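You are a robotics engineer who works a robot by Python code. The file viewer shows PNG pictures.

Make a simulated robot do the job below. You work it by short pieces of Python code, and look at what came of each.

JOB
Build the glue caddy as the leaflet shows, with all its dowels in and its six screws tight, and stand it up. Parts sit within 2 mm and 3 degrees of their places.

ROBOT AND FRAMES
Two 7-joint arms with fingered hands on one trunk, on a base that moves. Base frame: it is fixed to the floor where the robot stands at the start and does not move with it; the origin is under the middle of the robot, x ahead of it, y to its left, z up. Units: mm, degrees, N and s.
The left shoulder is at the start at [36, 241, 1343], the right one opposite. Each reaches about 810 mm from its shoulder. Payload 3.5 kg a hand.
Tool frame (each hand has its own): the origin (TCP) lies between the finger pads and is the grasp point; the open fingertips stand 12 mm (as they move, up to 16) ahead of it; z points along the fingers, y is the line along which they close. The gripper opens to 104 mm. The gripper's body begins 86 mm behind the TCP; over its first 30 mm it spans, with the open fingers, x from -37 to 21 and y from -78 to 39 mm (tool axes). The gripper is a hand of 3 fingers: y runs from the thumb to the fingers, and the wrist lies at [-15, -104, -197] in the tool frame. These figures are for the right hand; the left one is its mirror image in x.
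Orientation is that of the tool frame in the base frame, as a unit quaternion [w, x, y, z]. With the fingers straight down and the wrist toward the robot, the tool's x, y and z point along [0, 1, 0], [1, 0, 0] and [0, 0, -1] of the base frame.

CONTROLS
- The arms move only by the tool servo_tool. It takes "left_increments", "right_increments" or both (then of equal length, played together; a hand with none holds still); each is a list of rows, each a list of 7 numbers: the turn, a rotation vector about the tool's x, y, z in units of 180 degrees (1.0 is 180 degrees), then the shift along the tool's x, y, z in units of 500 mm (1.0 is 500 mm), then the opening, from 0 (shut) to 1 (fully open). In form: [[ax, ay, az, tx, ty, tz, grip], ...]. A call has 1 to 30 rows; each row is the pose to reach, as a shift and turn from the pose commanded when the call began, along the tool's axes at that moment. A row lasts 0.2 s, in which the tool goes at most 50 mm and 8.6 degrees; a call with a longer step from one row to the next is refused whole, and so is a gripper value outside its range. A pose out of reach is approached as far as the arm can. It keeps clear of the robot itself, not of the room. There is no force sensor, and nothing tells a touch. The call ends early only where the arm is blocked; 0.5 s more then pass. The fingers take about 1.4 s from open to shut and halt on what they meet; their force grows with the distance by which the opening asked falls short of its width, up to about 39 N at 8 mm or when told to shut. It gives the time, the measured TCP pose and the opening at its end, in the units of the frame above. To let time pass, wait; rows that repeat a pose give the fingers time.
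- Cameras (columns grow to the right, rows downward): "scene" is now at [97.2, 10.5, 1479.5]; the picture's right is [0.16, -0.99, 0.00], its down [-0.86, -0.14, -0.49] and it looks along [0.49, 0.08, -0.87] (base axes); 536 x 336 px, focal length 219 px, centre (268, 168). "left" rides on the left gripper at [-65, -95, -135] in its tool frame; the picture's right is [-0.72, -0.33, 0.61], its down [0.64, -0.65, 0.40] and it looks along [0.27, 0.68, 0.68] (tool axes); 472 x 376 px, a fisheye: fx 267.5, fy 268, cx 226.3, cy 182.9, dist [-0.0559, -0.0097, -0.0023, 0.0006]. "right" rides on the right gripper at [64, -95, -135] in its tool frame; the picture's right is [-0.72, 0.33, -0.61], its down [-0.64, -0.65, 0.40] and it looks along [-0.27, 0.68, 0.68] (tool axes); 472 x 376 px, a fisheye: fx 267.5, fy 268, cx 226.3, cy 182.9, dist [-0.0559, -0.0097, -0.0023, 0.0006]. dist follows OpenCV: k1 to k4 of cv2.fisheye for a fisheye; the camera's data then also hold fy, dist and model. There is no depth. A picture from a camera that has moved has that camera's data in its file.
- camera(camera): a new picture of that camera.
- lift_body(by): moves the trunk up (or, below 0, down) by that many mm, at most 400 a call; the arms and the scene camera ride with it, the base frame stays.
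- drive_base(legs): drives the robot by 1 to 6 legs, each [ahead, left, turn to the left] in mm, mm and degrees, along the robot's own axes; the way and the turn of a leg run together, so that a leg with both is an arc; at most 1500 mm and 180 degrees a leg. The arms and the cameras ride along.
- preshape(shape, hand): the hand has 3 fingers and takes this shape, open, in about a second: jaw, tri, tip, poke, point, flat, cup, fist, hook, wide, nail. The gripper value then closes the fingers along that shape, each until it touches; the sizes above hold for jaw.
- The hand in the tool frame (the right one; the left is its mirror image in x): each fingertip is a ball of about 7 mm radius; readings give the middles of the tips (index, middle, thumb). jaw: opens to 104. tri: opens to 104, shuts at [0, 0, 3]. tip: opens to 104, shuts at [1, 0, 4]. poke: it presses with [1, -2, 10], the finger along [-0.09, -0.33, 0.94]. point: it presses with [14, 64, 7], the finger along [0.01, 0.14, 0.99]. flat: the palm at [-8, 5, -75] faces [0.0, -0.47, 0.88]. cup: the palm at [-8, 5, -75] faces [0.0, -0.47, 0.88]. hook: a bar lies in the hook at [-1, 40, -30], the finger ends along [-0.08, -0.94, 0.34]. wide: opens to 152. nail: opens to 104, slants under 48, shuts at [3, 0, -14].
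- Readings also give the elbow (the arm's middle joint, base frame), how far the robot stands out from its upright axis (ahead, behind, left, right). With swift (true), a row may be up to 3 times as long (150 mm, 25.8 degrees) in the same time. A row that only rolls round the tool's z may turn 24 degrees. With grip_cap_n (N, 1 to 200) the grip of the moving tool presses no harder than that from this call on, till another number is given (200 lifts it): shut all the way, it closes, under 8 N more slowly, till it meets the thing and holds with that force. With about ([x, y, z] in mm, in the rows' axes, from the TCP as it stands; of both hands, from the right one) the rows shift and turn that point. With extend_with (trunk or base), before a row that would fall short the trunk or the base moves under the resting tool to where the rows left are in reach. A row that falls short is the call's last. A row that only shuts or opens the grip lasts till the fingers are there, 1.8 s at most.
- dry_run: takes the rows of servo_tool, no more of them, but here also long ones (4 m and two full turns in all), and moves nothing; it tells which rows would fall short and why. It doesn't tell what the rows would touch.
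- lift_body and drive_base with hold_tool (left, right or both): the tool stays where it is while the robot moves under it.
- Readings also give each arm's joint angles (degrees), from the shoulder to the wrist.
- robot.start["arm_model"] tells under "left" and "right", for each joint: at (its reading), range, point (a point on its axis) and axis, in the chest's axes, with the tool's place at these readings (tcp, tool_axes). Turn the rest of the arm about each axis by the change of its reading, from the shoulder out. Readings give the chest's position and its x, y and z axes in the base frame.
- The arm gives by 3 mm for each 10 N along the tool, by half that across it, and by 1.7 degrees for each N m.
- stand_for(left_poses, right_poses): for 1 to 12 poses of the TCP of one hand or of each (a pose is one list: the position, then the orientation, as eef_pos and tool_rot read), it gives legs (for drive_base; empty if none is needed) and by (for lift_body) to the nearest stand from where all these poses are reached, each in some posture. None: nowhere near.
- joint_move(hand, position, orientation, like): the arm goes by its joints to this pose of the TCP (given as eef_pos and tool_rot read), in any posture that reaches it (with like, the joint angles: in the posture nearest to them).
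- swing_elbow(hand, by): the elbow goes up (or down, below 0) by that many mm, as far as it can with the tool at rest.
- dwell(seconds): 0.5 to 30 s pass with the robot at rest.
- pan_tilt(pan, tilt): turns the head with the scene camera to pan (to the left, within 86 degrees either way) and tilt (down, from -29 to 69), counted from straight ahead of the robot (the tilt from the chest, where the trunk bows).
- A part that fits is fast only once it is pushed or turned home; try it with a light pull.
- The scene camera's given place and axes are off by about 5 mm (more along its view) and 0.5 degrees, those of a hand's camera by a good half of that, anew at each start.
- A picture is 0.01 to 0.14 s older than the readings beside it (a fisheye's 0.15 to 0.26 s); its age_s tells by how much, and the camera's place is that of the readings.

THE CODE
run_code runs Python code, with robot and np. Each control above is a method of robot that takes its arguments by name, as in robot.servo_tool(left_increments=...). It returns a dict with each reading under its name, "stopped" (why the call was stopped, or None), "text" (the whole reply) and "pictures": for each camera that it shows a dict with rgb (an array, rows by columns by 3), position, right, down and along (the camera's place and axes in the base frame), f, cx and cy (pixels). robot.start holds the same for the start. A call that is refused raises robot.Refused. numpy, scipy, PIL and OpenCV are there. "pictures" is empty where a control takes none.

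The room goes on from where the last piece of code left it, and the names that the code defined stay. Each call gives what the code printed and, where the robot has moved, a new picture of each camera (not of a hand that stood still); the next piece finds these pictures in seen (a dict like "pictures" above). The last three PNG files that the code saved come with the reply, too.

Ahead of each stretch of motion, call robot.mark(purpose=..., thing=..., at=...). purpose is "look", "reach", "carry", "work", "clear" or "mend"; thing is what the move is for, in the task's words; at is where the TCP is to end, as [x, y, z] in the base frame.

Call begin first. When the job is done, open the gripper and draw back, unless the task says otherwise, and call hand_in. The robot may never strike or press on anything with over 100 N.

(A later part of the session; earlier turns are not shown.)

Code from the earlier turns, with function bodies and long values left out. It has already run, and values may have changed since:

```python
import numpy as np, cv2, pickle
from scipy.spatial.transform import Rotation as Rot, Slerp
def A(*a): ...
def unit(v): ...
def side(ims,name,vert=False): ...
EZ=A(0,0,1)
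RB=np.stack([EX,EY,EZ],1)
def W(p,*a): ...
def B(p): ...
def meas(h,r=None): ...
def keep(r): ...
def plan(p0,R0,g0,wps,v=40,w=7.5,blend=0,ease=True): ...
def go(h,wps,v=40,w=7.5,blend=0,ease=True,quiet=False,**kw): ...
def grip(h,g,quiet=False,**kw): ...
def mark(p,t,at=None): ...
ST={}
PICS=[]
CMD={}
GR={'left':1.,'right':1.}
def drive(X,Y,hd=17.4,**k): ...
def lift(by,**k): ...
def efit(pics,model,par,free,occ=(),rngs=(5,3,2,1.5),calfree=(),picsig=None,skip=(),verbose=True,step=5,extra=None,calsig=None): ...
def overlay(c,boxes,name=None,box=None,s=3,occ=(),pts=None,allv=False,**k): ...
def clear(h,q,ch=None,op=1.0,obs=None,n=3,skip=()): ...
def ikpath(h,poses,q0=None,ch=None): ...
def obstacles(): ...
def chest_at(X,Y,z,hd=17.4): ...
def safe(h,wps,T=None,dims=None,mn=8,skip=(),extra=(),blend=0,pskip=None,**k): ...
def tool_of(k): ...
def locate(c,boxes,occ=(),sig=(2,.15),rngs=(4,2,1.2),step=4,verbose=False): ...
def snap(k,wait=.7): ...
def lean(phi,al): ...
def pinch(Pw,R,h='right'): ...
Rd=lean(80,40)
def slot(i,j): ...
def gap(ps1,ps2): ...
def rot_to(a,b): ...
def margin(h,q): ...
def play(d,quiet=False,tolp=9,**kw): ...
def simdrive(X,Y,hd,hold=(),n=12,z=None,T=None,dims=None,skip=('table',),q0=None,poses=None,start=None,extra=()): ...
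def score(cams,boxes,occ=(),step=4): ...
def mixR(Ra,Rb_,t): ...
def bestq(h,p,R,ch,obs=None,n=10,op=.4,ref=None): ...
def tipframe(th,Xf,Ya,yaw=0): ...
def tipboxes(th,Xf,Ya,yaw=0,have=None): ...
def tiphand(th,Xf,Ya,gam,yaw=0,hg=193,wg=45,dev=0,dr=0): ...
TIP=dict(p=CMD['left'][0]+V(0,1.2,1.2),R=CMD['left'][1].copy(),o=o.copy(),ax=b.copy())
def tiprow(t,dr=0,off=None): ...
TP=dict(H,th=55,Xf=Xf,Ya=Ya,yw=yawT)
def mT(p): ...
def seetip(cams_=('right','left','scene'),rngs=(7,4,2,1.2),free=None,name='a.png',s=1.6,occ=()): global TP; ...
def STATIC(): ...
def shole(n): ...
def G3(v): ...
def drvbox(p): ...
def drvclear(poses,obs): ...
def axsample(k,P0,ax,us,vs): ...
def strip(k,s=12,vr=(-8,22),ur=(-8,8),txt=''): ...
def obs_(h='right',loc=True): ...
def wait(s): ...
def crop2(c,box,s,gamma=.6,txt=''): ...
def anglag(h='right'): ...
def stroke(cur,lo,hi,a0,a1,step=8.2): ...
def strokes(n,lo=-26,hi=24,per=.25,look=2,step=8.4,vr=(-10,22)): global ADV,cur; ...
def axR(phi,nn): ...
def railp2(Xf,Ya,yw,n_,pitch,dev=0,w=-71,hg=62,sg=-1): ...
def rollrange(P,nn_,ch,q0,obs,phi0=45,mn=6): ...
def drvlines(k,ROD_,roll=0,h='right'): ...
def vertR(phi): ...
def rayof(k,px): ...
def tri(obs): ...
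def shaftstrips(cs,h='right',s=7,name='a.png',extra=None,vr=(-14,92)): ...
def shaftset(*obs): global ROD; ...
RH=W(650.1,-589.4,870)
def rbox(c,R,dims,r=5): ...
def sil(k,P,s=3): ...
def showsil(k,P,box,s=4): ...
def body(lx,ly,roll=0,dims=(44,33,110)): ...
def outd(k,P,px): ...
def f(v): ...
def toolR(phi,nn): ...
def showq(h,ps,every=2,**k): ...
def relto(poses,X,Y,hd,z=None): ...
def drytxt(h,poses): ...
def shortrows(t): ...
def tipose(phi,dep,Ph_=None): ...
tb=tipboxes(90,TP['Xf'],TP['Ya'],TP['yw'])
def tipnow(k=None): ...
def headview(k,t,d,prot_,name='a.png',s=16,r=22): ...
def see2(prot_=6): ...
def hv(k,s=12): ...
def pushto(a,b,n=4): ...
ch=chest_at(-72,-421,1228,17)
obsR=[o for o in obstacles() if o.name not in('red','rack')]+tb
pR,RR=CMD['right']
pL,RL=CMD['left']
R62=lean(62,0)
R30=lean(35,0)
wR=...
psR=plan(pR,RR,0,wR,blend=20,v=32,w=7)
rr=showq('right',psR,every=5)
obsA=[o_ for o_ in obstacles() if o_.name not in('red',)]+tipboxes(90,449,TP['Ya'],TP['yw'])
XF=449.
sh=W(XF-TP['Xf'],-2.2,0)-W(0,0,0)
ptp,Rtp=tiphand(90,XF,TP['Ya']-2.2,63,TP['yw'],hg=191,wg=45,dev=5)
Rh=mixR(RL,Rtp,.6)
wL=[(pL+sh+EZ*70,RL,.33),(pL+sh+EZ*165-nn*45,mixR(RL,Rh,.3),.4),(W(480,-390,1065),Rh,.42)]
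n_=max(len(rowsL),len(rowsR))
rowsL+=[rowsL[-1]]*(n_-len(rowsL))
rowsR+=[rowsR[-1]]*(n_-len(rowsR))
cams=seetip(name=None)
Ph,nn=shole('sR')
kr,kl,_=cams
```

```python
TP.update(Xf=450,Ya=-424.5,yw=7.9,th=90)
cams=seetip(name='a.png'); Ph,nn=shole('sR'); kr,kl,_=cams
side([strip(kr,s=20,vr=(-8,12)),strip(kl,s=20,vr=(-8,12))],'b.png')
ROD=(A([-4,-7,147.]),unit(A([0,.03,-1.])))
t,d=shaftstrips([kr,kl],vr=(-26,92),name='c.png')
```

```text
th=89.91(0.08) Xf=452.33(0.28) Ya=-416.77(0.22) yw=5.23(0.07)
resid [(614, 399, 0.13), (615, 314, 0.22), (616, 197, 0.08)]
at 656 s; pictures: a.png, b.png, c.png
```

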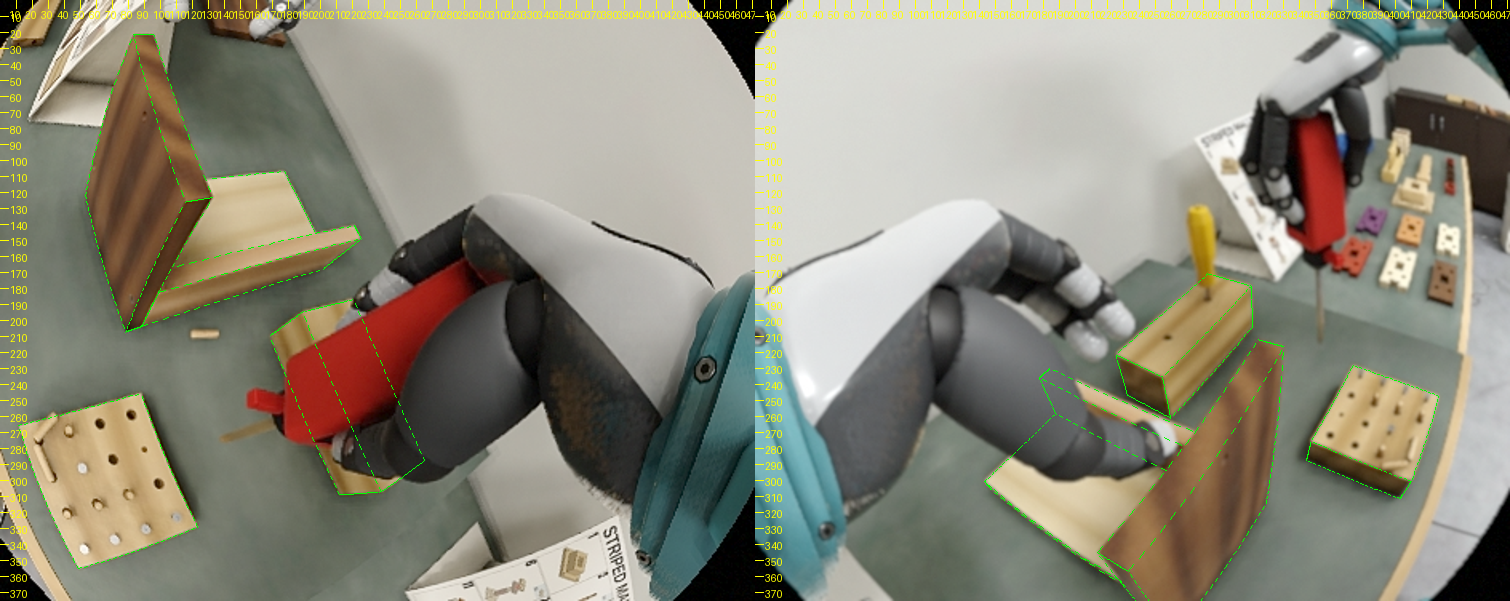

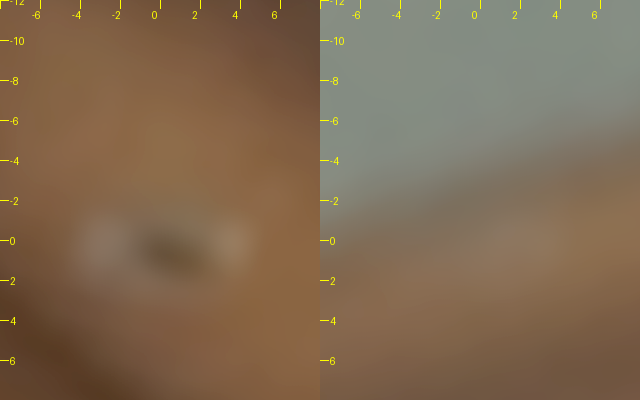

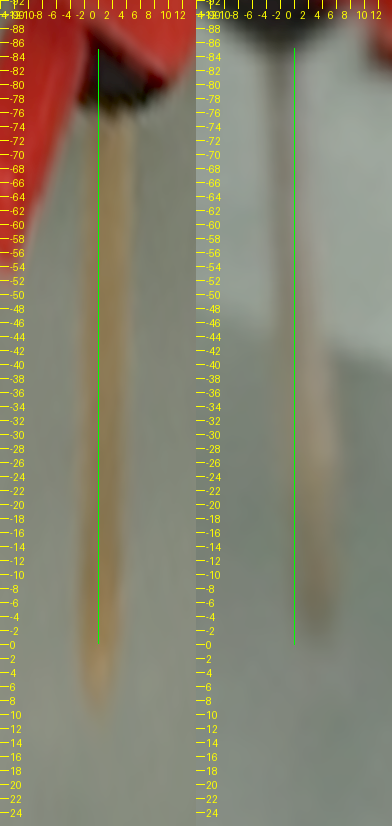

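```python
shaftset((.1,1.6,-10),(3.8,-1.2,0))
mark('carry','driver',CMD['right'][0])
drive(-72,-421,17,hold_tool='both')
lift(1229-ST['r']['chest position'][2],hold_tool='both')
cams=seetip(name=None); kr,kl,_=cams
t,d=shaftstrips([kr,kl],vr=(-26,92))
print(ST['r']['right_fingertips'])
```

```text
ROD [ -1.7 -10.4 146. ] [-0.06  0.08 -0.99]
left bench [ 481.   -395.96 1066.6 ] off [0. 0. 0.] ang [0. 0. 0.] open 43.2 q [53.7, 27.8, -42.4, 92.6, 70.2, -55.4, 18.5] elbow [ 209.  -63. 1105.]
right bench [ 479.07 -616.16 1054.6 ] off [0. 0. 0.] ang [0. 0. 0.] open 32.5 q [60.0, 38.4, -42.5, 97.0, 60.6, -78.0, 5.6] elbow [ 191. -840. 1147.]
t 660.0 robot bench [ -69.31 -423.14] head 16.5 chest z 1272.2 stopped None
left bench [ 480.89 -394.98 1066.9 ] off [0. 0. 0.] ang [0. 0. 0.] open 43.2 q [59.0, 28.7, -40.9, 97.3, 70.0, -60.3, 24.5] elbow [ 227.  -56. 1080.]
right bench [ 480.25 -617.05 1055.3 ] off [0. 0. 0.] ang [0. 0. 0.] open 32.5 q [65.8, 38.7, -40.4, 99.8, 63.2, -84.1, 8.0] elbow [ 211. -840. 1120.]
t 661.4 robot bench [ -69.28 -423.04] head 16.5 chest z 1229.5 stopped None
th=89.90(0.09) Xf=452.43(0.28) Ya=-416.77(0.22) yw=5.22(0.07)
resid [(617, 395, 0.13), (618, 317, 0.22), (619, 206, 0.1)]
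[[6.0, 21.0, 4.3], [-8.9, 27.5, 4.6], [-13.8, -25.7, 1.4]]
at 661 s; pictures: scene, right, left, a.png
```

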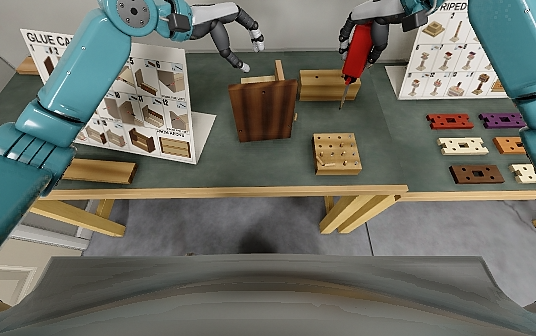

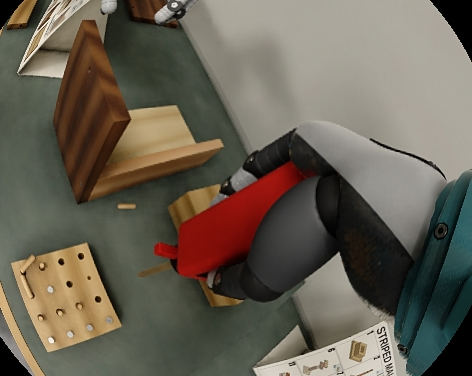

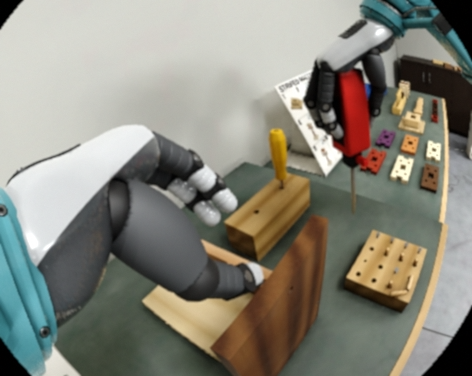

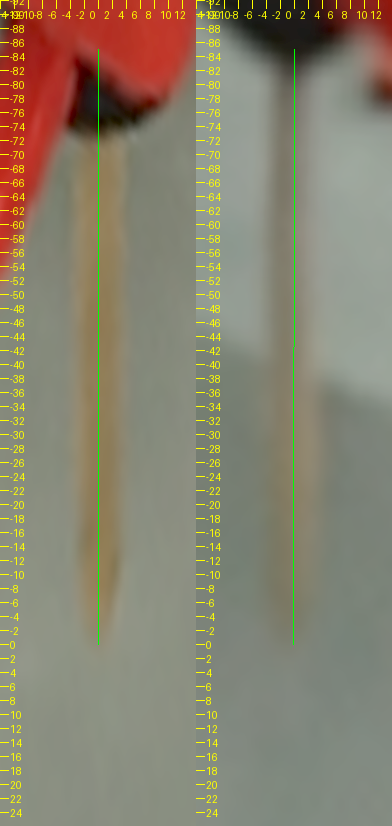

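```python
def rackR(phi):
    R_=lean(phi,0); return rot_to(R_@-ROD[1],-EZ)@R_
VO=tool_of(kr)[0]-meas('right')[0]
Rv=rackR(-10); ph=RH+EZ*6-Rv@ROD[0]-VO
wps=[(ph+EZ*16+W(-20,0,0)-W(0,0,0),Rv,0),(ph,Rv,0)]
tb=tipboxes(90,TP['Xf'],TP['Ya'],TP['yw'])
safe('right',wps+[(ph-EZ*72,Rv,0)],skip=('red','rack','table'),extra=tb,blend=10,mn=15)
mark('carry','driver',ph-EZ*70)
go('right',wps,blend=10,v=30,w=6)
def look2(vr=(-26,92)):
    global kr,kl
    kr=locate(snap('right'),STATIC(),sig=(2.5,.3),rngs=(7,4,2,1.2)); kl=locate(snap('left'),STATIC(),sig=(2.5,.3),rngs=(7,4,2,1.2))
    t,d=shaftstrips([kr,kl],vr=vr,extra=[RH]); print(B(t),B(t+d*100)-B(t)); return t,d
t,d=look2()
```

```text
arm [(55, 'palm', 'yellow'), (57, 'fing', 'yellow'), (68, 'thumb', 'yellow')] ik 0.1
right bench [ 650.79 -578.48 1021.6 ] off [ 0.62  1.34 -0.41] ang [-0.22 -0.17 -0.01] open 32.5 q [80.1, 6.7, -51.6, 48.1, 23.6, -73.5, 39.9] elbow [ 282. -681. 1162.]
t 663.9 robot bench [ -69.28 -423.04] head 16.5 chest z 1229.4 stopped None
[ 648.42 -589.9   875.92] [  0.28   0.16 100.  ]
at 664 s; pictures: scene, right, a.png
```

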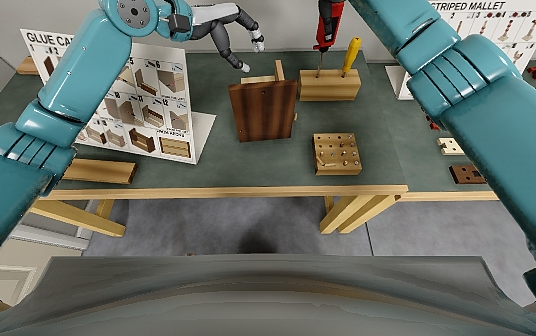

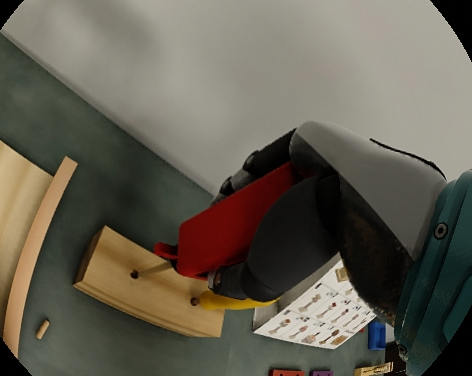

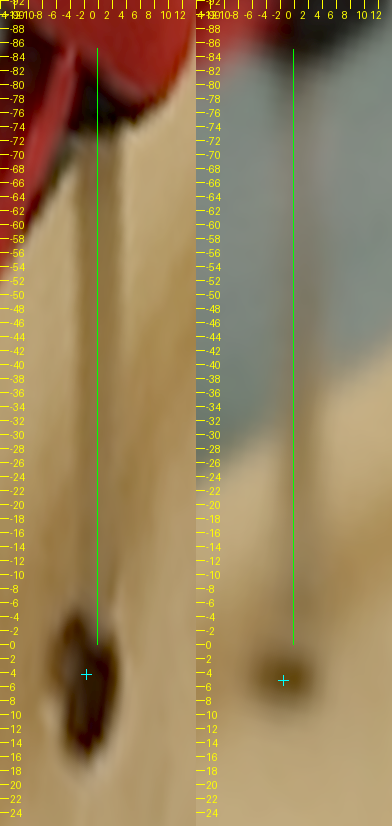

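```python
p0,R0=CMD['right']; cor=W(2.2,.3,0)-W(0,0,0)
play({'right':plan(p0,R0,0,[(p0+cor-EZ*5,R0,0),(p0+cor-EZ*40,R0,0)],v=10,ease=False)},quiet=True); off=meas('right')[0]-CMD['right'][0]; print(off)
if off[2]<4:
    go('right',[(p0+cor-EZ*70.5,R0,0)],v=14)
t,d=look2((50,110))
```

```text
[-0.12 -1.48 -3.11]
right bench [ 651.95 -579.48  952.  ] off [-0.42  0.05  0.49] ang [ 0.01  0.11 -0.01] open 32.3 q [75.1, 4.8, -52.4, 41.8, 20.7, -64.6, 41.2] elbow [ 274. -671. 1136.]
t 666.6 robot bench [ -69.28 -423.04] head 16.5 chest z 1229.5 stopped None
[ 651.03 -589.27  807.88] [  0.64  -0.01 100.  ]
at 667 s; pictures: scene, right, a.png
```

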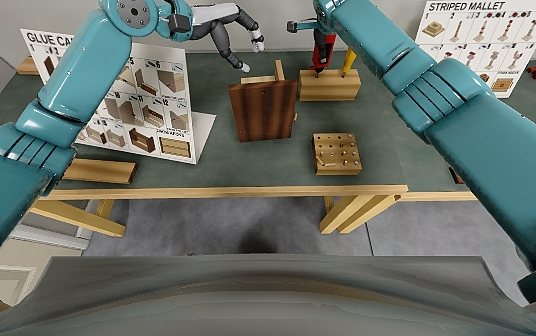

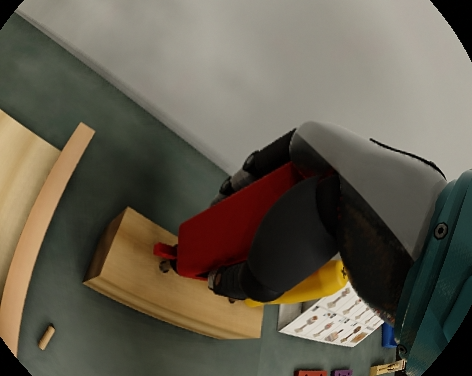

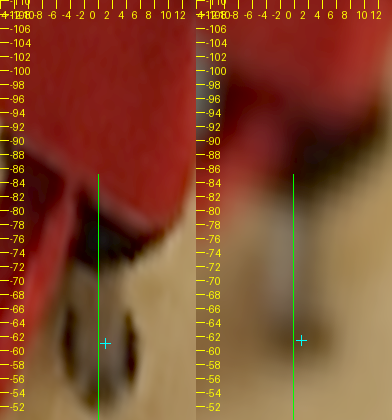

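```python
def Rof(c,h): q_=c[h+'_tool_rot']; return Rot.from_quat([q_[1],q_[2],q_[3],q_[0]]).as_matrix()
def desc(R):
    Rb=RB.T@R; return 'y az %.0f el %.0f | z az %.0f tilt %.0f'%(np.degrees(np.arctan2(Rb[1,1],Rb[0,1])),np.degrees(np.arcsin(Rb[2,1])),np.degrees(np.arctan2(Rb[1,2],Rb[0,2])),np.degrees(np.arccos(-Rb[2,2])))
last=None
for i,c in enumerate(PICS):
    if 'right_eef_pos' in c and c['t']<440 and c['right_opening']<30 and c['t']!=last and c['name']=='right':
        last=c['t']; b_=B(A(*c['robot x, y, heading'][:2],0))
        print(i,round(c['t']),B(c['right_eef_pos']).round(),c['right_opening'],desc(Rof(c,'right')),'base',b_[:2].round(),c['robot x, y, heading'][2],round(c['chest position'][2]))
```

```text
lt 40 base [ -69. -427.] 17.3 1248
76 139 [ 430. -575.  847.] 17.1 y az 80 el -0 | z az -10 tilt 40 base [ -69. -427.] 17.3 1248
77 141 [ 432. -576.  847.] 16.9 y az 80 el -0 | z az -10 tilt 40 base [ -69. -427.] 17.3 1247
78 143 [ 431. -576.  847.] 5.8 y az 80 el -0 | z az -10 tilt 40 base [ -69. -427.] 17.3 1247
79 144 [ 432. -577.  856.] 7.6 y az 80 el -0 | z az -10 tilt 40 base [ -69. -427.] 17.3 1248
80 145 [ 432. -577.  861.] 5.7 y az 80 el -0 | z az -10 tilt 40 base [ -69. -427.] 17.3 1248
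81 145 [ 433. -577.  868.] 6.6 y az 80 el -0 | z az -10 tilt 40 base [ -69. -427.] 17.3 1248
82 147 [ 507. -457.  853.] 5.9 y az 80 el -0 | z az -10 tilt 40 base [ -69. -427.] 17.3 1248
87 148 [ 508. -456.  846.] 5.9 y az 80 el -0 | z az -10 tilt 40 base [ -69. -427.] 17.3 1248
89 149 [ 509. -460.  844.] 5.9 y az 80 el -0 | z az -10 tilt 40 base [ -69. -427.] 17.3 1248
91 149 [ 506. -460.  844.] 3.9 y az 80 el -0 | z az -10 tilt 40 base [ -69. -427.] 17.3 1248
93 150 [ 506. -462.  845.] 2.7 y az 80 el -0 | z az -10 tilt 40 base [ -69. -427.] 17.3 1248
95 150 [ 506. -461.  842.] 3.1 y az 80 el -0 | z az -10 tilt 40 base [ -69. -427.] 17.3 1248
97 151 [ 506. -461.  840.] 3.4 y az 80 el -0 | z az -10 tilt 40 base [ -69. -427.] 17.3 1248
99 152 [ 506. -460.  832.] 6.3 y az 80 el -0 | z az -10 tilt 40 base [ -69. -427.] 17.3 1248
101 153 [ 505. -459.  829.] 6.3 y az 80 el -0 | z az -10 tilt 40 base [ -69. -427.] 17.3 1248
103 155 [ 507. -458.  854.] 15.1 y az 80 el -0 | z az -10 tilt 40 base [ -69. -427.] 17.3 1248
105 157 [ 511. -455.  844.] 0.0 y az 80 el 0 | z az -10 tilt 40 base [ -69. -427.] 17.3 1248
107 158 [ 509. -457.  839.] 0.0 y az 80 el -0 | z az -10 tilt 40 base [ -69. -427.] 17.3 1248
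111 161 [ 401. -576.  859.] 16.9 y az 80 el -0 | z az -10 tilt 40 base [ -69. -427.] 17.3 1248
117 167 [ 401. -576.  859.] 16.9 y az 80 el -0 | z az -10 tilt 40 base [ -69. -427.] 17.3 1249
118 169 [ 401. -578.  847.] 17.3 y az 80 el -0 | z az -10 tilt 40 base [ -69. -427.] 17.3 1249
119 174 [ 400. -578.  869.] 7.3 y az 80 el -0 | z az -10 tilt 40 base [ -69. -427.] 17.3 1249
120 176 [ 500. -419.  860.] 7.3 y az 80 el -0 | z az -10 tilt 40 base [ -69. -427.] 17.3 1249
122 178 [ 502. -421.  849.] 7.3 y az 80 el 9 | z az 2 tilt 36 base [ -69. -427.] 17.3 1249
124 179 [ 502. -419.  840.] 7.7 y az 80 el 9 | z az 2 tilt 36 base [ -69. -427.] 17.3 1249
127 184 [ 476. -544.  883.] 16.9 y az 80 el 0 | z az -10 tilt 40 base [ -69. -427.] 17.3 1249
129 186 [ 476. -544.  883.] 16.9 y az 80 el 0 | z az -10 tilt 40 base [ -69. -427.] 17.3 1249
131 186 [ 476. -544.  884.] 16.9 y az 80 el 0 | z az -10 tilt 40 base [ -69. -427.] 17.3 1249
133 188 [ 476. -544.  884.] 16.9 y az 80 el 0 | z az -10 tilt 40 base [ -69. -427.] 17.3 1248
135 189 [ 476. -544.  884.] 16.9 y az 80 el 0 | z az -10 tilt 40 base [ -69. -427.] 17.3 1248
137 190 [ 476. -544.  884.] 16.9 y az 80 el 0 | z az -10 tilt 40 base [ -69. -427.] 17.3 1248
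139 191 [ 476. -544.  884.] 16.9 y az 80 el 0 | z az -10 tilt 40 base [ -69. -427.] 17.3 1248
141 192 [ 476. -544.  884.] 16.9 y az 80 el 0 | z az -10 tilt 40 base [ -69. -427.] 17.3 1249
143 192 [ 476. -544.  884.] 16.9 y az 80 el 0 | z az -10 tilt 40 base [ -69. -427.] 17.3 1249
146 194 [ 477. -580.  882.] 16.9 y az 80 el 0 | z az -10 tilt 40 base [ -69. -427.] 17.3 1248
150 195 [ 476. -579.  882.] 16.9 y az 80 el 0 | z az -10 tilt 40 base [ -69. -427.] 17.3 1248
152 197 [ 474. -580.  883.] 16.9 y az 80 el 0 | z az -10 tilt 40 base [ -69. -427.] 17.3 1248
155 200 [ 541. -474.  943.] 16.9 y az 32 el 7 | z az -18 tilt 10 base [ -69. -427.] 17.3 1248
179 242 [ 440. -559. 1002.] 0.0 y az 44 el 0 | z az 13 tilt 0 base [ -72. -421.] 17.0 1248
182 245 [ 462. -601.  887.] 0.0 y az 75 el 0 | z az -15 tilt 38 base [ -72. -421.] 17.0 1248
184 247 [ 461. -601.  887.] 0.0 y az 75 el 0 | z az -15 tilt 38 base [ -72. -421.] 17.0 1248
186 247 [ 462. -601.  887.] 0.0 y az 75 el 0 | z az -15 tilt 38 base [ -72. -421.] 17.0 1248
188 248 [ 461. -601.  888.] 0.0 y az 75 el 0 | z az -15 tilt 38 base [ -72. -421.] 17.0 1248
190 249 [ 461. -601.  887.] 0.0 y az 75 el 0 | z az -15 tilt 38 base [ -72. -421.] 17.0 1247
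192 250 [ 461. -601.  888.] 0.0 y az 75 el 0 | z az -15 tilt 38 base [ -72. -421.] 17.0 1247
194 256 [ 461. -599.  977.] 0.0 y az 75 el 0 | z az -15 tilt 38 base [ -72. -421.] 17.0 1336
197 259 [ 501. -492. 1097.] 0.0 y az 52 el 19 | z az 68 tilt 20 base [ -72. -421.] 17.0 1337
200 261 [ 498. -492. 1080.] 0.0 y az 52 el 21 | z az 66 tilt 22 base [ -72. -421.] 17.0 1337
203 262 [ 497. -492. 1078.] 0.0 y az 52 el 21 | z az 66 tilt 22 base [ -72. -421.] 17.0 1337
206 264 [ 497. -494. 1077.] 0.0 y az 52 el 22 | z az 66 tilt 22 base [ -72. -421.] 17.0 1337
209 264 [ 496. -492. 1076.] 0.0 y az 52 el 22 | z az 65 tilt 22 base [ -72. -421.] 17.0 1336
212 265 [ 497. -492. 1075.] 0.0 y az 52 el 22 | z az 65 tilt 22 base [ -72. -421.] 17.0 1336
215 266 [ 497. -491. 1074.] 0.0 y az 52 el 22 | z az 65 tilt 22 base [ -72. -421.] 17.0 1336
221 274 [ 400. -608.  858.] 20.5 y az 80 el 0 | z az -10 tilt 40 base [ -72. -421.] 17.0 1248
222 275 [ 400. -607.  847.] 16.8 y az 80 el 0 | z az -10 tilt 40 base [ -72. -421.] 17.0 1248
223 282 [ 399. -607.  871.] 0.0 y az 80 el 0 | z az -10 tilt 40 base [ -72. -421.] 17.0 1248
224 284 [ 485. -519.  861.] 0.0 y az 135 el -0 | z az 44 tilt 40 base [ -72. -421.] 17.0 1248
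228 286 [ 487. -518.  850.] 0.0 y az 135 el 4 | z az 49 tilt 44 base [ -72. -421.] 17.0 1248
230 287 [ 485. -517.  839.] 0.5 y az 135 el 4 | z az 49 tilt 43 base [ -72. -421.] 17.0 1247
236 288 [ 485. -517.  840.] 15.3 y az 135 el 4 | z az 49 tilt 43 base [ -72. -421.] 17.0 1248
239 291 [ 429. -640.  857.] 15.1 y az 80 el -0 | z az -11 tilt 40 base [ -72. -421.] 17.0 1248
240 293 [ 430. -636.  846.] 18.8 y az 80 el -0 | z az -10 tilt 40 base [ -72. -421.] 17.0 1248
241 295 [ 430. -638.  868.] 8.5 y az 80 el -0 | z az -10 tilt 40 base [ -72. -421.] 17.0 1248
242 298 [ 485. -517.  852.] 6.7 y az 139 el -0 | z az 48 tilt 40 base [ -72. -421.] 17.0 1248
244 299 [ 487. -515.  849.] 6.7 y az 139 el 3 | z az 53 tilt 38 base [ -72. -421.] 17.0 1248
246 299 [ 488. -514.  846.] 6.7 y az 139 el 3 | z az 53 tilt 38 base [ -72. -421.] 17.0 1248
248 300 [ 488. -514.  843.] 6.8 y az 139 el 3 | z az 53 tilt 38 base [ -72. -421.] 17.0 1248
250 305 [ 451. -558.  878.] 0.0 y az 101 el 21 | z az 50 tilt 31 base [ -72. -421.] 17.0 1248
251 308 [ 489. -514.  861.] 0.0 y az 47 el 24 | z az 60 tilt 25 base [ -72. -421.] 17.0 1248
253 310 [ 490. -517.  844.] 0.0 y az 47 el 25 | z az 59 tilt 26 base [ -72. -421.] 17.0 1247
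255 310 [ 490. -517.  842.] 0.0 y az 47 el 26 | z az 59 tilt 26 base [ -72. -421.] 17.0 1247
257 312 [ 474. -530.  881.] 0.0 y az 47 el 24 | z az 60 tilt 25 base [ -72. -421.] 17.0 1247
341 407 [ 431. -605.  900.] 13.5 y az 80 el -0 | z az -10 tilt 40 base [ -72. -421.] 17.0 1228
343 410 [ 431. -604.  900.] 13.5 y az 80 el -0 | z az -10 tilt 40 base [ -72. -421.] 17.0 1228
346 413 [ 430. -605.  899.] 13.5 y az 80 el -0 | z az -10 tilt 40 base [ -72. -421.] 17.0 1228
350 415 [ 429. -606.  857.] 16.3 y az 80 el -0 | z az -10 tilt 40 base [ -72. -421.] 17.0 1228
351 416 [ 431. -606.  848.] 13.3 y az 80 el 0 | z az -10 tilt 40 base [ -72. -421.] 17.0 1227
352 418 [ 432. -607.  846.] 16.3 y az 80 el 0 | z az -10 tilt 40 base [ -72. -421.] 17.0 1227
353 420 [ 432. -609.  857.] 8.9 y az 80 el -0 | z az -10 tilt 40 base [ -72. -421.] 17.0 1227
354 422 [ 431. -610.  893.] 10.2 y az 80 el -0 | z az -10 tilt 40 base [ -72. -421.] 17.0 1227
356 428 [ 399. -494.  860.] 10.2 y az -91 el -40 | z az 30 tilt 58 base [ -72. -421.] 17.0 1227
358 429 [ 410. -501.  858.] 10.2 y az -89 el -40 | z az 27 tilt 63 base [ -72. -421.] 17.0 1227
360 430 [ 422. -499.  858.] 10.2 y az -89 el -40 | z az 27 tilt 63 base [ -72. -421.] 17.0 1228
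362 432 [ 431. -495.  859.] 10.3 y az -89 el -40 | z az 27 tilt 63 base [ -72. -421.] 17.0 1227
364 435 [ 388. -508.  878.] 16.6 y az -89 el -40 | z az 27 tilt 63 base [ -72. -421.] 17.0 1227
at 667 s; pictures: none, as the robot has not moved
```

```python
p0,R0=CMD['right']; pL,RL=CMD['left']; VOL=tool_of(kl)[0]-meas('left')[0]
ptp,Rtp=tiphand(90,TP['Xf'],TP['Ya'],63,TP['yw'],hg=191,wg=45,dev=5); ptp=ptp-VOL
wR=[(p0+EZ*100,R0,.6),(W(540,-625,1030),mixR(R0,Rd,.45),.6)]
rowsR=[(p0,R0,g_) for g_ in (.42,.55,.62)]+plan(p0,R0,.62,wR,blend=12,v=32,w=7)
wL=[(ptp-Rtp[:,2]*62+EZ*14,Rtp,.42),(ptp-Rtp[:,2]*40,Rtp,.42)]
rowsL=plan(pL,RL,.42,wL,blend=10,v=20,w=5)
obsA=[o_ for o_ in obstacles() if o_.name not in('red',)]+tb
def worst(h,rows,obs,op=None,n=3,**k):
    rr=ikpath(h,rows,**k); w={}
    for r,p_ in zip(rr,rows):
        for d_,a_,b_ in clear(h,r[0],k.get('ch'),p_[2] if op is None else op,obs,n=4): w[(a_,b_)]=min(d_,w.get((a_,b_),999))
    return round(max(r[1] for r in rr),1),round(min(margin(h,r[0]) for r in rr)),sorted((v,)+k_ for k_,v in w.items())[:n]
def pad(a,b):
    n_=max(len(a),len(b)); return a+[a[-1]]*(n_-len(a)),b+[b[-1]]*(n_-len(b))
print(worst('right',rowsR,obsA),worst('left',rowsL,obsA),len(rowsR),len(rowsL))
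rowsL,rowsR=pad(rowsL,rowsR); print(gap(rowsL,rowsR),shortrows(drytxt('left',rowsL)),shortrows(drytxt('right',rowsR)))
mark('clear','driver',wR[-1][0])
play({'left':rowsL,'right':rowsR},grip_cap_n=200)
```

```text
(np.float64(0.2), 28, [(56, 'palm', 'yellow'), (58, 'fing', 'yellow'), (72, 'thumb', 'yellow')]) (np.float64(0.0), 34, [(6, 'fing', 'leaf'), (16, 'thumb', 'side'), (17, 'palm', 'leaf')]) 15 13
(68, 0, 'fing', 'cam') ok ok
left bench [ 456.28 -333.72 1009.9 ] off [-0.64 -1.24 -1.05] ang [ 0.13 -0.08 -0.14] open 43.2 q [31.0, 37.2, -27.3, 108.5, 65.0, -45.0, 56.0] elbow [ 125.  -14. 1013.]
right bench [ 538.56 -625.26 1031.1 ] off [-1.44 -0.26  1.1 ] ang [ 0.26 -0.14  0.11] open 62.3 q [65.7, 39.5, -53.6, 102.7, 36.5, -70.0, 15.4] elbow [ 208. -843. 1116.]
t 669.9 robot bench [ -69.28 -423.04] head 16.5 chest z 1229.1 stopped None
at 670 s; pictures: scene, right, left
```

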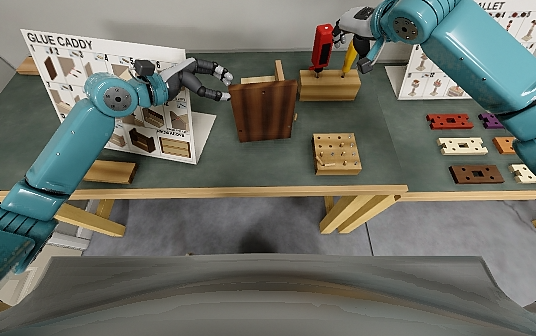

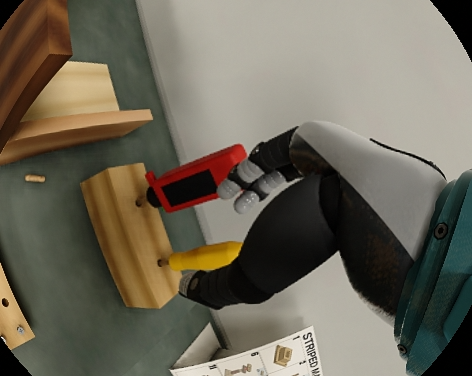

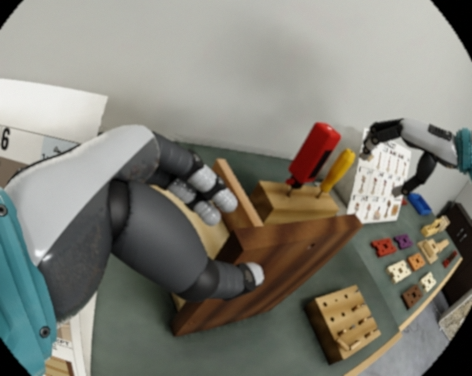

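```python
cams=seetip(name=None); kr,kl,_=cams; VOL=tool_of(kl)[0]-CMD['left'][0]; VOR=tool_of(kr)[0]-meas('right')[0]
ptp,Rtp=tiphand(90,TP['Xf'],TP['Ya'],63,TP['yw'],hg=191,wg=45,dev=5); print(VOL,VOR)
ptp=ptp-(tool_of(kl)[0]-meas('left')[0])
mark('reach','dowel',pinch(slot(2,2)+EZ*60,Rd))
keep(robot.preshape(shape='tip',hand='right')); GR['right']=1.; print(meas('right')[0]-CMD['right'][0])
pa=pinch(slot(2,2)+EZ*60,Rd)-VOR
rowsR=plan(*CMD['right'],1.,[(pa,Rd,.17)],v=30,w=6); rowsL=plan(*CMD['left'],.42,[(ptp,Rtp,.42)],v=12)
print(worst('right',rowsR,obsA)); rowsL,rowsR=pad(rowsL,rowsR)
play({'left':rowsL,'right':rowsR})
cams=seetip(name='a.png'); kr,kl,_=cams; print(G3(tool_of(kl)[0]-tiphand(90,TP['Xf'],TP['Ya'],63,TP['yw'],hg=191,wg=45,dev=5)[0]))
```

```text
th=89.89(0.08) Xf=452.28(0.32) Ya=-417.34(0.29) yw=5.26(0.08)
resid [(624, 308, 0.13), (625, 278, 0.16), (626, 208, 0.1)]
[-0.26 -0.83 -0.33] [ 2.96  1.26 -0.19]
[-1.09 -0.38  1.3 ]
(np.float64(0.1), 21, [(49, 'thumb', 'block'), (53, 'fing', 'block'), (68, 'fing', 'side')])
left bench [ 455.98 -369.15  992.7 ] off [-1.01  0.41  0.76] ang [ 0.13 -0.08 -0.17] open 43.2 q [31.0, 31.7, -30.5, 107.1, 57.5, -44.2, 58.6] elbow [130. -39. 999.]
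right bench [ 396.89 -634.94  898.3 ] off [-0.81  0.52 -0.24] ang [ 0.01 -0.33  0.07] open 19.9 q [46.5, 65.3, -68.3, 122.5, 36.0, -30.9, -23.7] elbow [  88. -930. 1119.]
t 673.6 robot bench [ -69.28 -423.04] head 16.5 chest z 1229.1 stopped None
th=89.87(0.09) Xf=452.23(0.28) Ya=-416.81(0.24) yw=5.22(0.10)
resid [(627, 374, 0.12), (628, 283, 0.16), (629, 203, 0.1)]
[-0.82 -0.52  0.31]
at 674 s; pictures: scene, right, left, a.png
```

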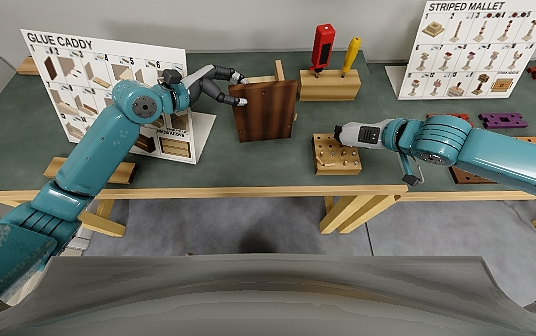

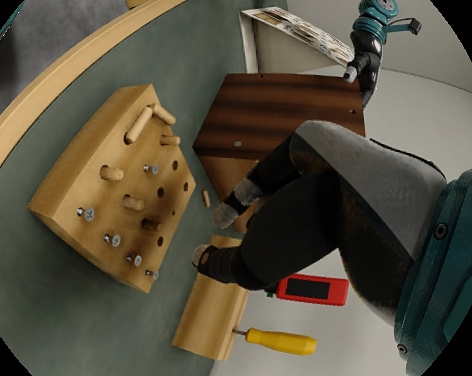

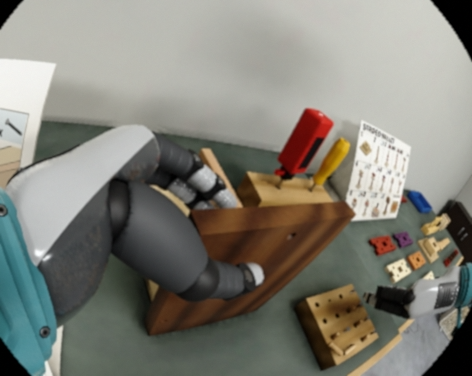

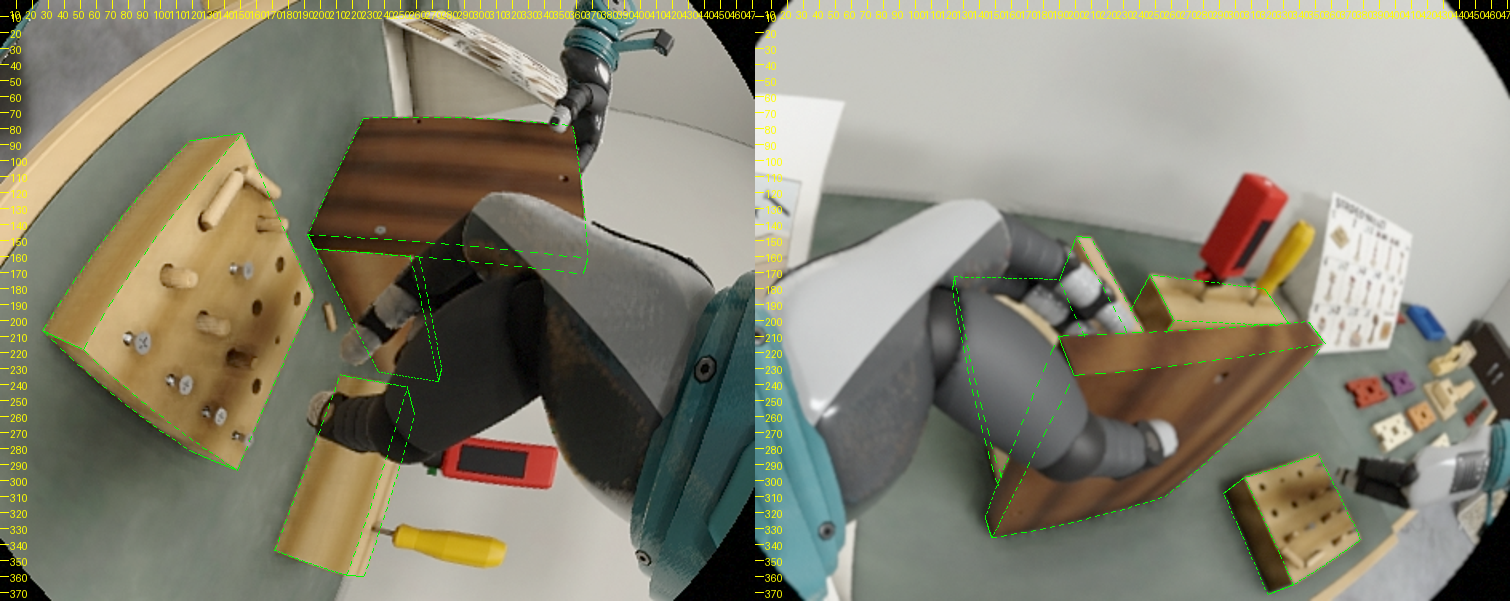

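```python
mark('reach','side',CMD['left'][0])
grip('left',0,grip_cap_n=200); print(ST['r']['left_fingertips'])
cams=seetip(name=None); kr,kl,_=cams
o,a,b,n=tipframe(90,TP['Xf'],TP['Ya'],TP['yw']); VOL=tool_of(kl)[0]-meas('left')[0]
TIP=dict(p=meas('left')[0],R=CMD['left'][1],o=o-VOL,ax=b); print(G3(TIP['p']-TIP['o']))
ths=np.r_[88,85,np.arange(80,4,-5.),2,0,-.7]
rows=[tiprow(t_-90,dr=np.interp(t_,[0,15,35,55,85,90],[0,0,1,3,3,1])) for t_ in ths]
print(len(rows),worst('left',rows,[o_ for o_ in obstacles() if o_.name!='red'],op=.15),shortrows(drytxt('left',rows)),gap(rows,[CMD['right']+(.2,)]))
print(B(rows[-1][0]+VOL))
```

```text
left bench [ 455.92 -369.34  992.5 ] off [-1.07  0.22  0.56] ang [ 0.1  -0.03 -0.09] open 12.2 q [30.8, 31.6, -30.4, 107.2, 57.1, -44.2, 58.8] elbow [128. -39. 999.]
t 675.7 robot bench [ -69.28 -423.04] head 16.5 chest z 1229.1 stopped None
[[-6.1, 14.4, 4.0], [10.3, 14.2, 2.8], [-0.6, -11.5, 2.9]]
th=89.90(0.09) Xf=452.28(0.28) Ya=-416.86(0.24) yw=5.19(0.09)
resid [(630, 374, 0.11), (631, 282, 0.14), (632, 205, 0.09)]
[  8.4   47.02 192.26]
21 (np.float64(0.1), 22, [(31, 'palm', 'leaf'), (33, 'thumb', 'table'), (39, 'fing', 'leaf')]) ok (209, 6, 'thumb', 'fing')
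[ 256.47 -387.42  806.32]
at 676 s; pictures: scene, left
```

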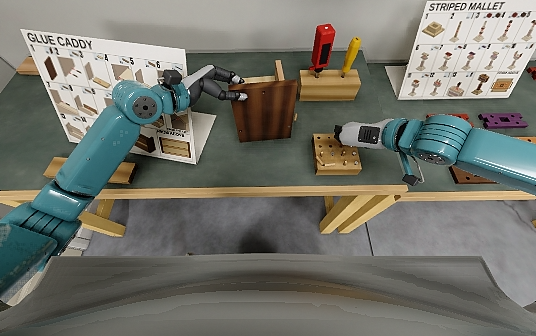

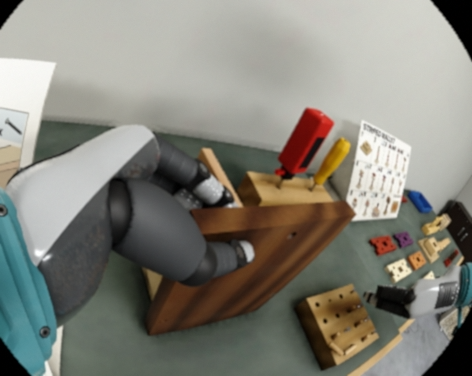

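```python
mark('carry','side',rows[-1][0])
i45=list(ths).index(45)
play({'left':rows[:i45+1]}); TP['th']=45; print(ST['r']['left_fingertips'])
cams=seetip(name='a.png')
```

```text
left bench [ 315.92 -386.35  959.7 ] off [-3.51 -4.62 19.07] ang [-1.5  -1.77 -0.08] open 10.6 q [-3.1, 35.9, -35.2, 119.6, 26.1, 8.8, 35.4] elbow [-22. -19. 975.]
t 678.2 robot bench [ -69.4  -423.11] head 16.5 chest z 1230.3 stopped None
LAG left [-3.51 -4.62 19.07] t: 678.2
[[-7.2, 18.2, 4.7], [12.1, 13.0, 3.6], [-15.2, -6.5, 0.1]]
th=47.74(0.18) Xf=439.15(0.70) Ya=-416.50(0.45) yw=8.24(0.21)
resid [(633, 285, 0.12), (634, 120, 0.29), (635, 223, 0.17)]
at 678 s; pictures: scene, left, a.png
```

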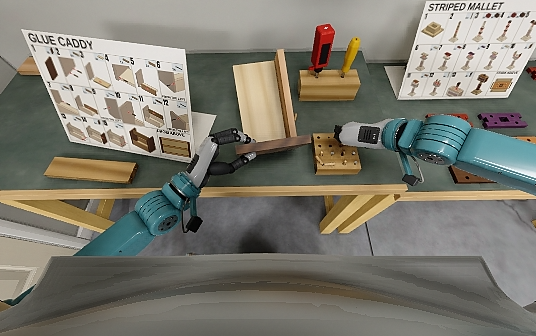

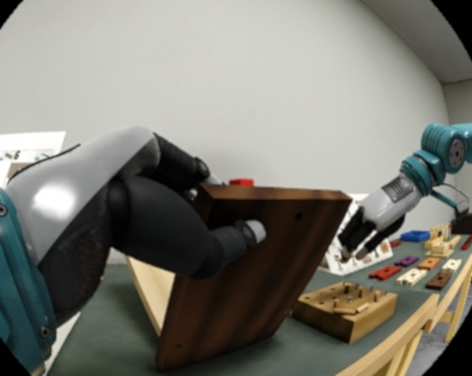

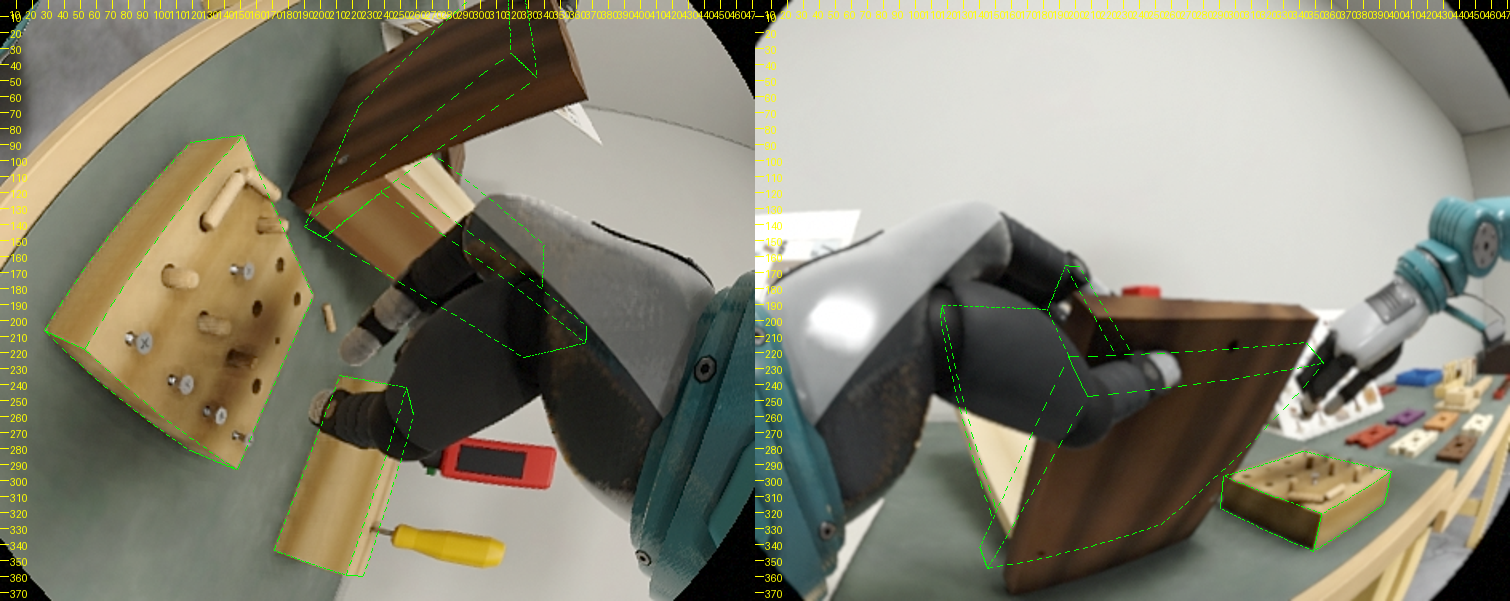

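```python
pics=[snap(k_) for k_ in ('right','left','scene')]; best=[]
for th,Xf in ((55,420),(58,410),(60,400),(53,428)):
    T_=dict(TP); T_.update(th=th,Xf=Xf,Ya=-418,yw=6)
    pp,_,cams=efit(pics,mT,T_,dict(th=6,Xf=12,Ya=8,yw=5),rngs=(12,8,4,2,1.2),picsig=(1.5,.2),step=4,verbose=False)
    s=score(cams,mT(pp))[0]; best.append((s,pp,cams)); print(round(s,2),{k:round(pp[k],1) for k in ['th','Xf','Ya','yw']})
_,TP,cams=max(best,key=lambda b:b[0])
side([overlay(c_,mT(TP),None,s=2,gamma=.7) for c_ in cams[:2]],'a.png')
o,a,b,n=tipframe(TP['th'],TP['Xf'],TP['Ya'],TP['yw']); pv,Rv_=tool_of(cams[1]); Rc_=np.stack([a,b,n],1)
print('TCP h,w,n',Rc_.T@(pv-o),'tips',(Rc_.T@((pv+A(ST['r']['left_fingertips'])@Rv_.T)-o).T).T.round(1), 'y axis',Rc_.T@Rv_[:,1])
```

```text
0.74 {'th': np.float64(61.1), 'Xf': np.float64(402.9), 'Ya': np.float64(-423.5), 'yw': np.float64(9.3)}
0.74 {'th': np.float64(61.1), 'Xf': np.float64(402.8), 'Ya': np.float64(-423.5), 'yw': np.float64(9.3)}
0.74 {'th': np.float64(61.1), 'Xf': np.float64(402.8), 'Ya': np.float64(-423.5), 'yw': np.float64(9.3)}
0.74 {'th': np.float64(61.1), 'Xf': np.float64(402.9), 'Ya': np.float64(-423.5), 'yw': np.float64(9.3)}
TCP h,w,n [179.07  51.9    6.31] tips [[188.3  42.8  21.7]
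 [170.5  51.9  22.3]
 [190.6  46.6  -4.3]] y axis [ 0.27 -0.11  0.96]
at 678 s; pictures: a.png
```

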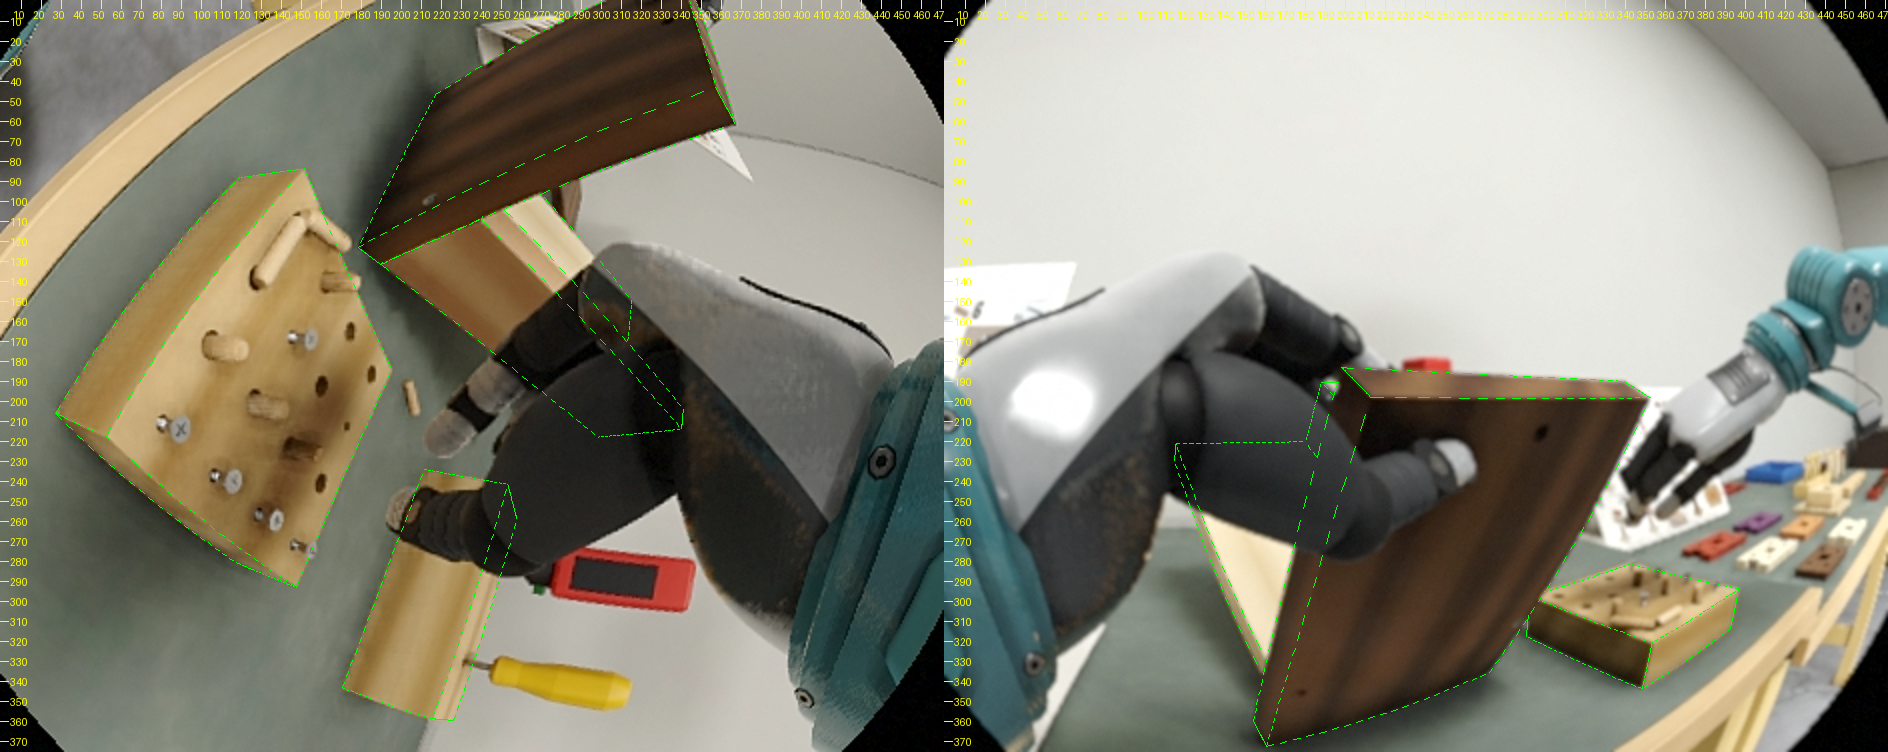

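```python
VOL=pv-meas('left')[0]; print(VOL)
pn,Rn=tiphand(TP['th'],TP['Xf'],TP['Ya'],63,TP['yw'],hg=184,wg=48,dev=5); pn=pn-VOL
print(B(pn),B(meas('left')[0]),np.degrees(Rot.from_matrix(Rn@CMD['left'][1].T).magnitude()))
mark('mend','side',pn)
go('left',[(pn,Rn,0)],v=8,w=5); print(ST['r']['left_fingertips'])
def fitT(name='a.png',rngs=(10,6,4,2,1.2)):
    global TP
    pics=[snap(k_) for k_ in ('right','left','scene')]
    TP,_,cams=efit(pics,mT,TP,dict(th=6,Xf=12,Ya=8,yw=5),rngs=rngs,picsig=(1.5,.2),step=4,verbose=False)
    print(round(score(cams,mT(TP))[0],2),{k:round(float(TP[k]),1) for k in ['th','Xf','Ya','yw']})
    if name: side([overlay(c_,mT(TP),None,s=1.6,gamma=.7) for c_ in cams[:2]],name)
    o,a,b,n=tipframe(TP['th'],TP['Xf'],TP['Ya'],TP['yw']); pv,Rv_=tool_of(cams[1]); Rc_=np.stack([a,b,n],1)
    print('TCP h,w,n',Rc_.T@(pv-o),'tips',(Rc_.T@((pv+A(ST['r']['left_fingertips'])@Rv_.T)-o).T).T.round(1).tolist(), 'y axis',Rc_.T@Rv_[:,1]); return cams
cams=fitT()
```

```text
[-1.66  0.6   0.42]
[ 315.68 -387.65  966.63] [ 315.92 -386.35  959.7 ] 16.592667388009527
left bench [ 316.25 -388.97  969.3 ] off [ 0.58 -1.32  2.67] ang [-0.12 -0.8   0.32] open 11.5 q [-10.1, 25.1, -24.1, 130.8, 27.3, -18.7, 39.4] elbow [-57. -65. 953.]
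t 679.8 robot bench [ -69.28 -423.04] head 16.5 chest z 1229.8 stopped None
[[-7.1, 16.7, 4.8], [9.9, 15.6, 3.9], [-10.4, -9.2, 1.2]]
0.71 {'th': 65.8, 'Xf': 394.2, 'Ya': -423.6, 'yw': 12.1}
TCP h,w,n [182.02  52.28   6.51] tips [[187.2, 42.9, 21.9], [172.3, 51.2, 22.7], [190.3, 47.8, -3.8]] y axis [ 0.06 -0.12  0.99]
at 680 s; pictures: scene, left, a.png
```

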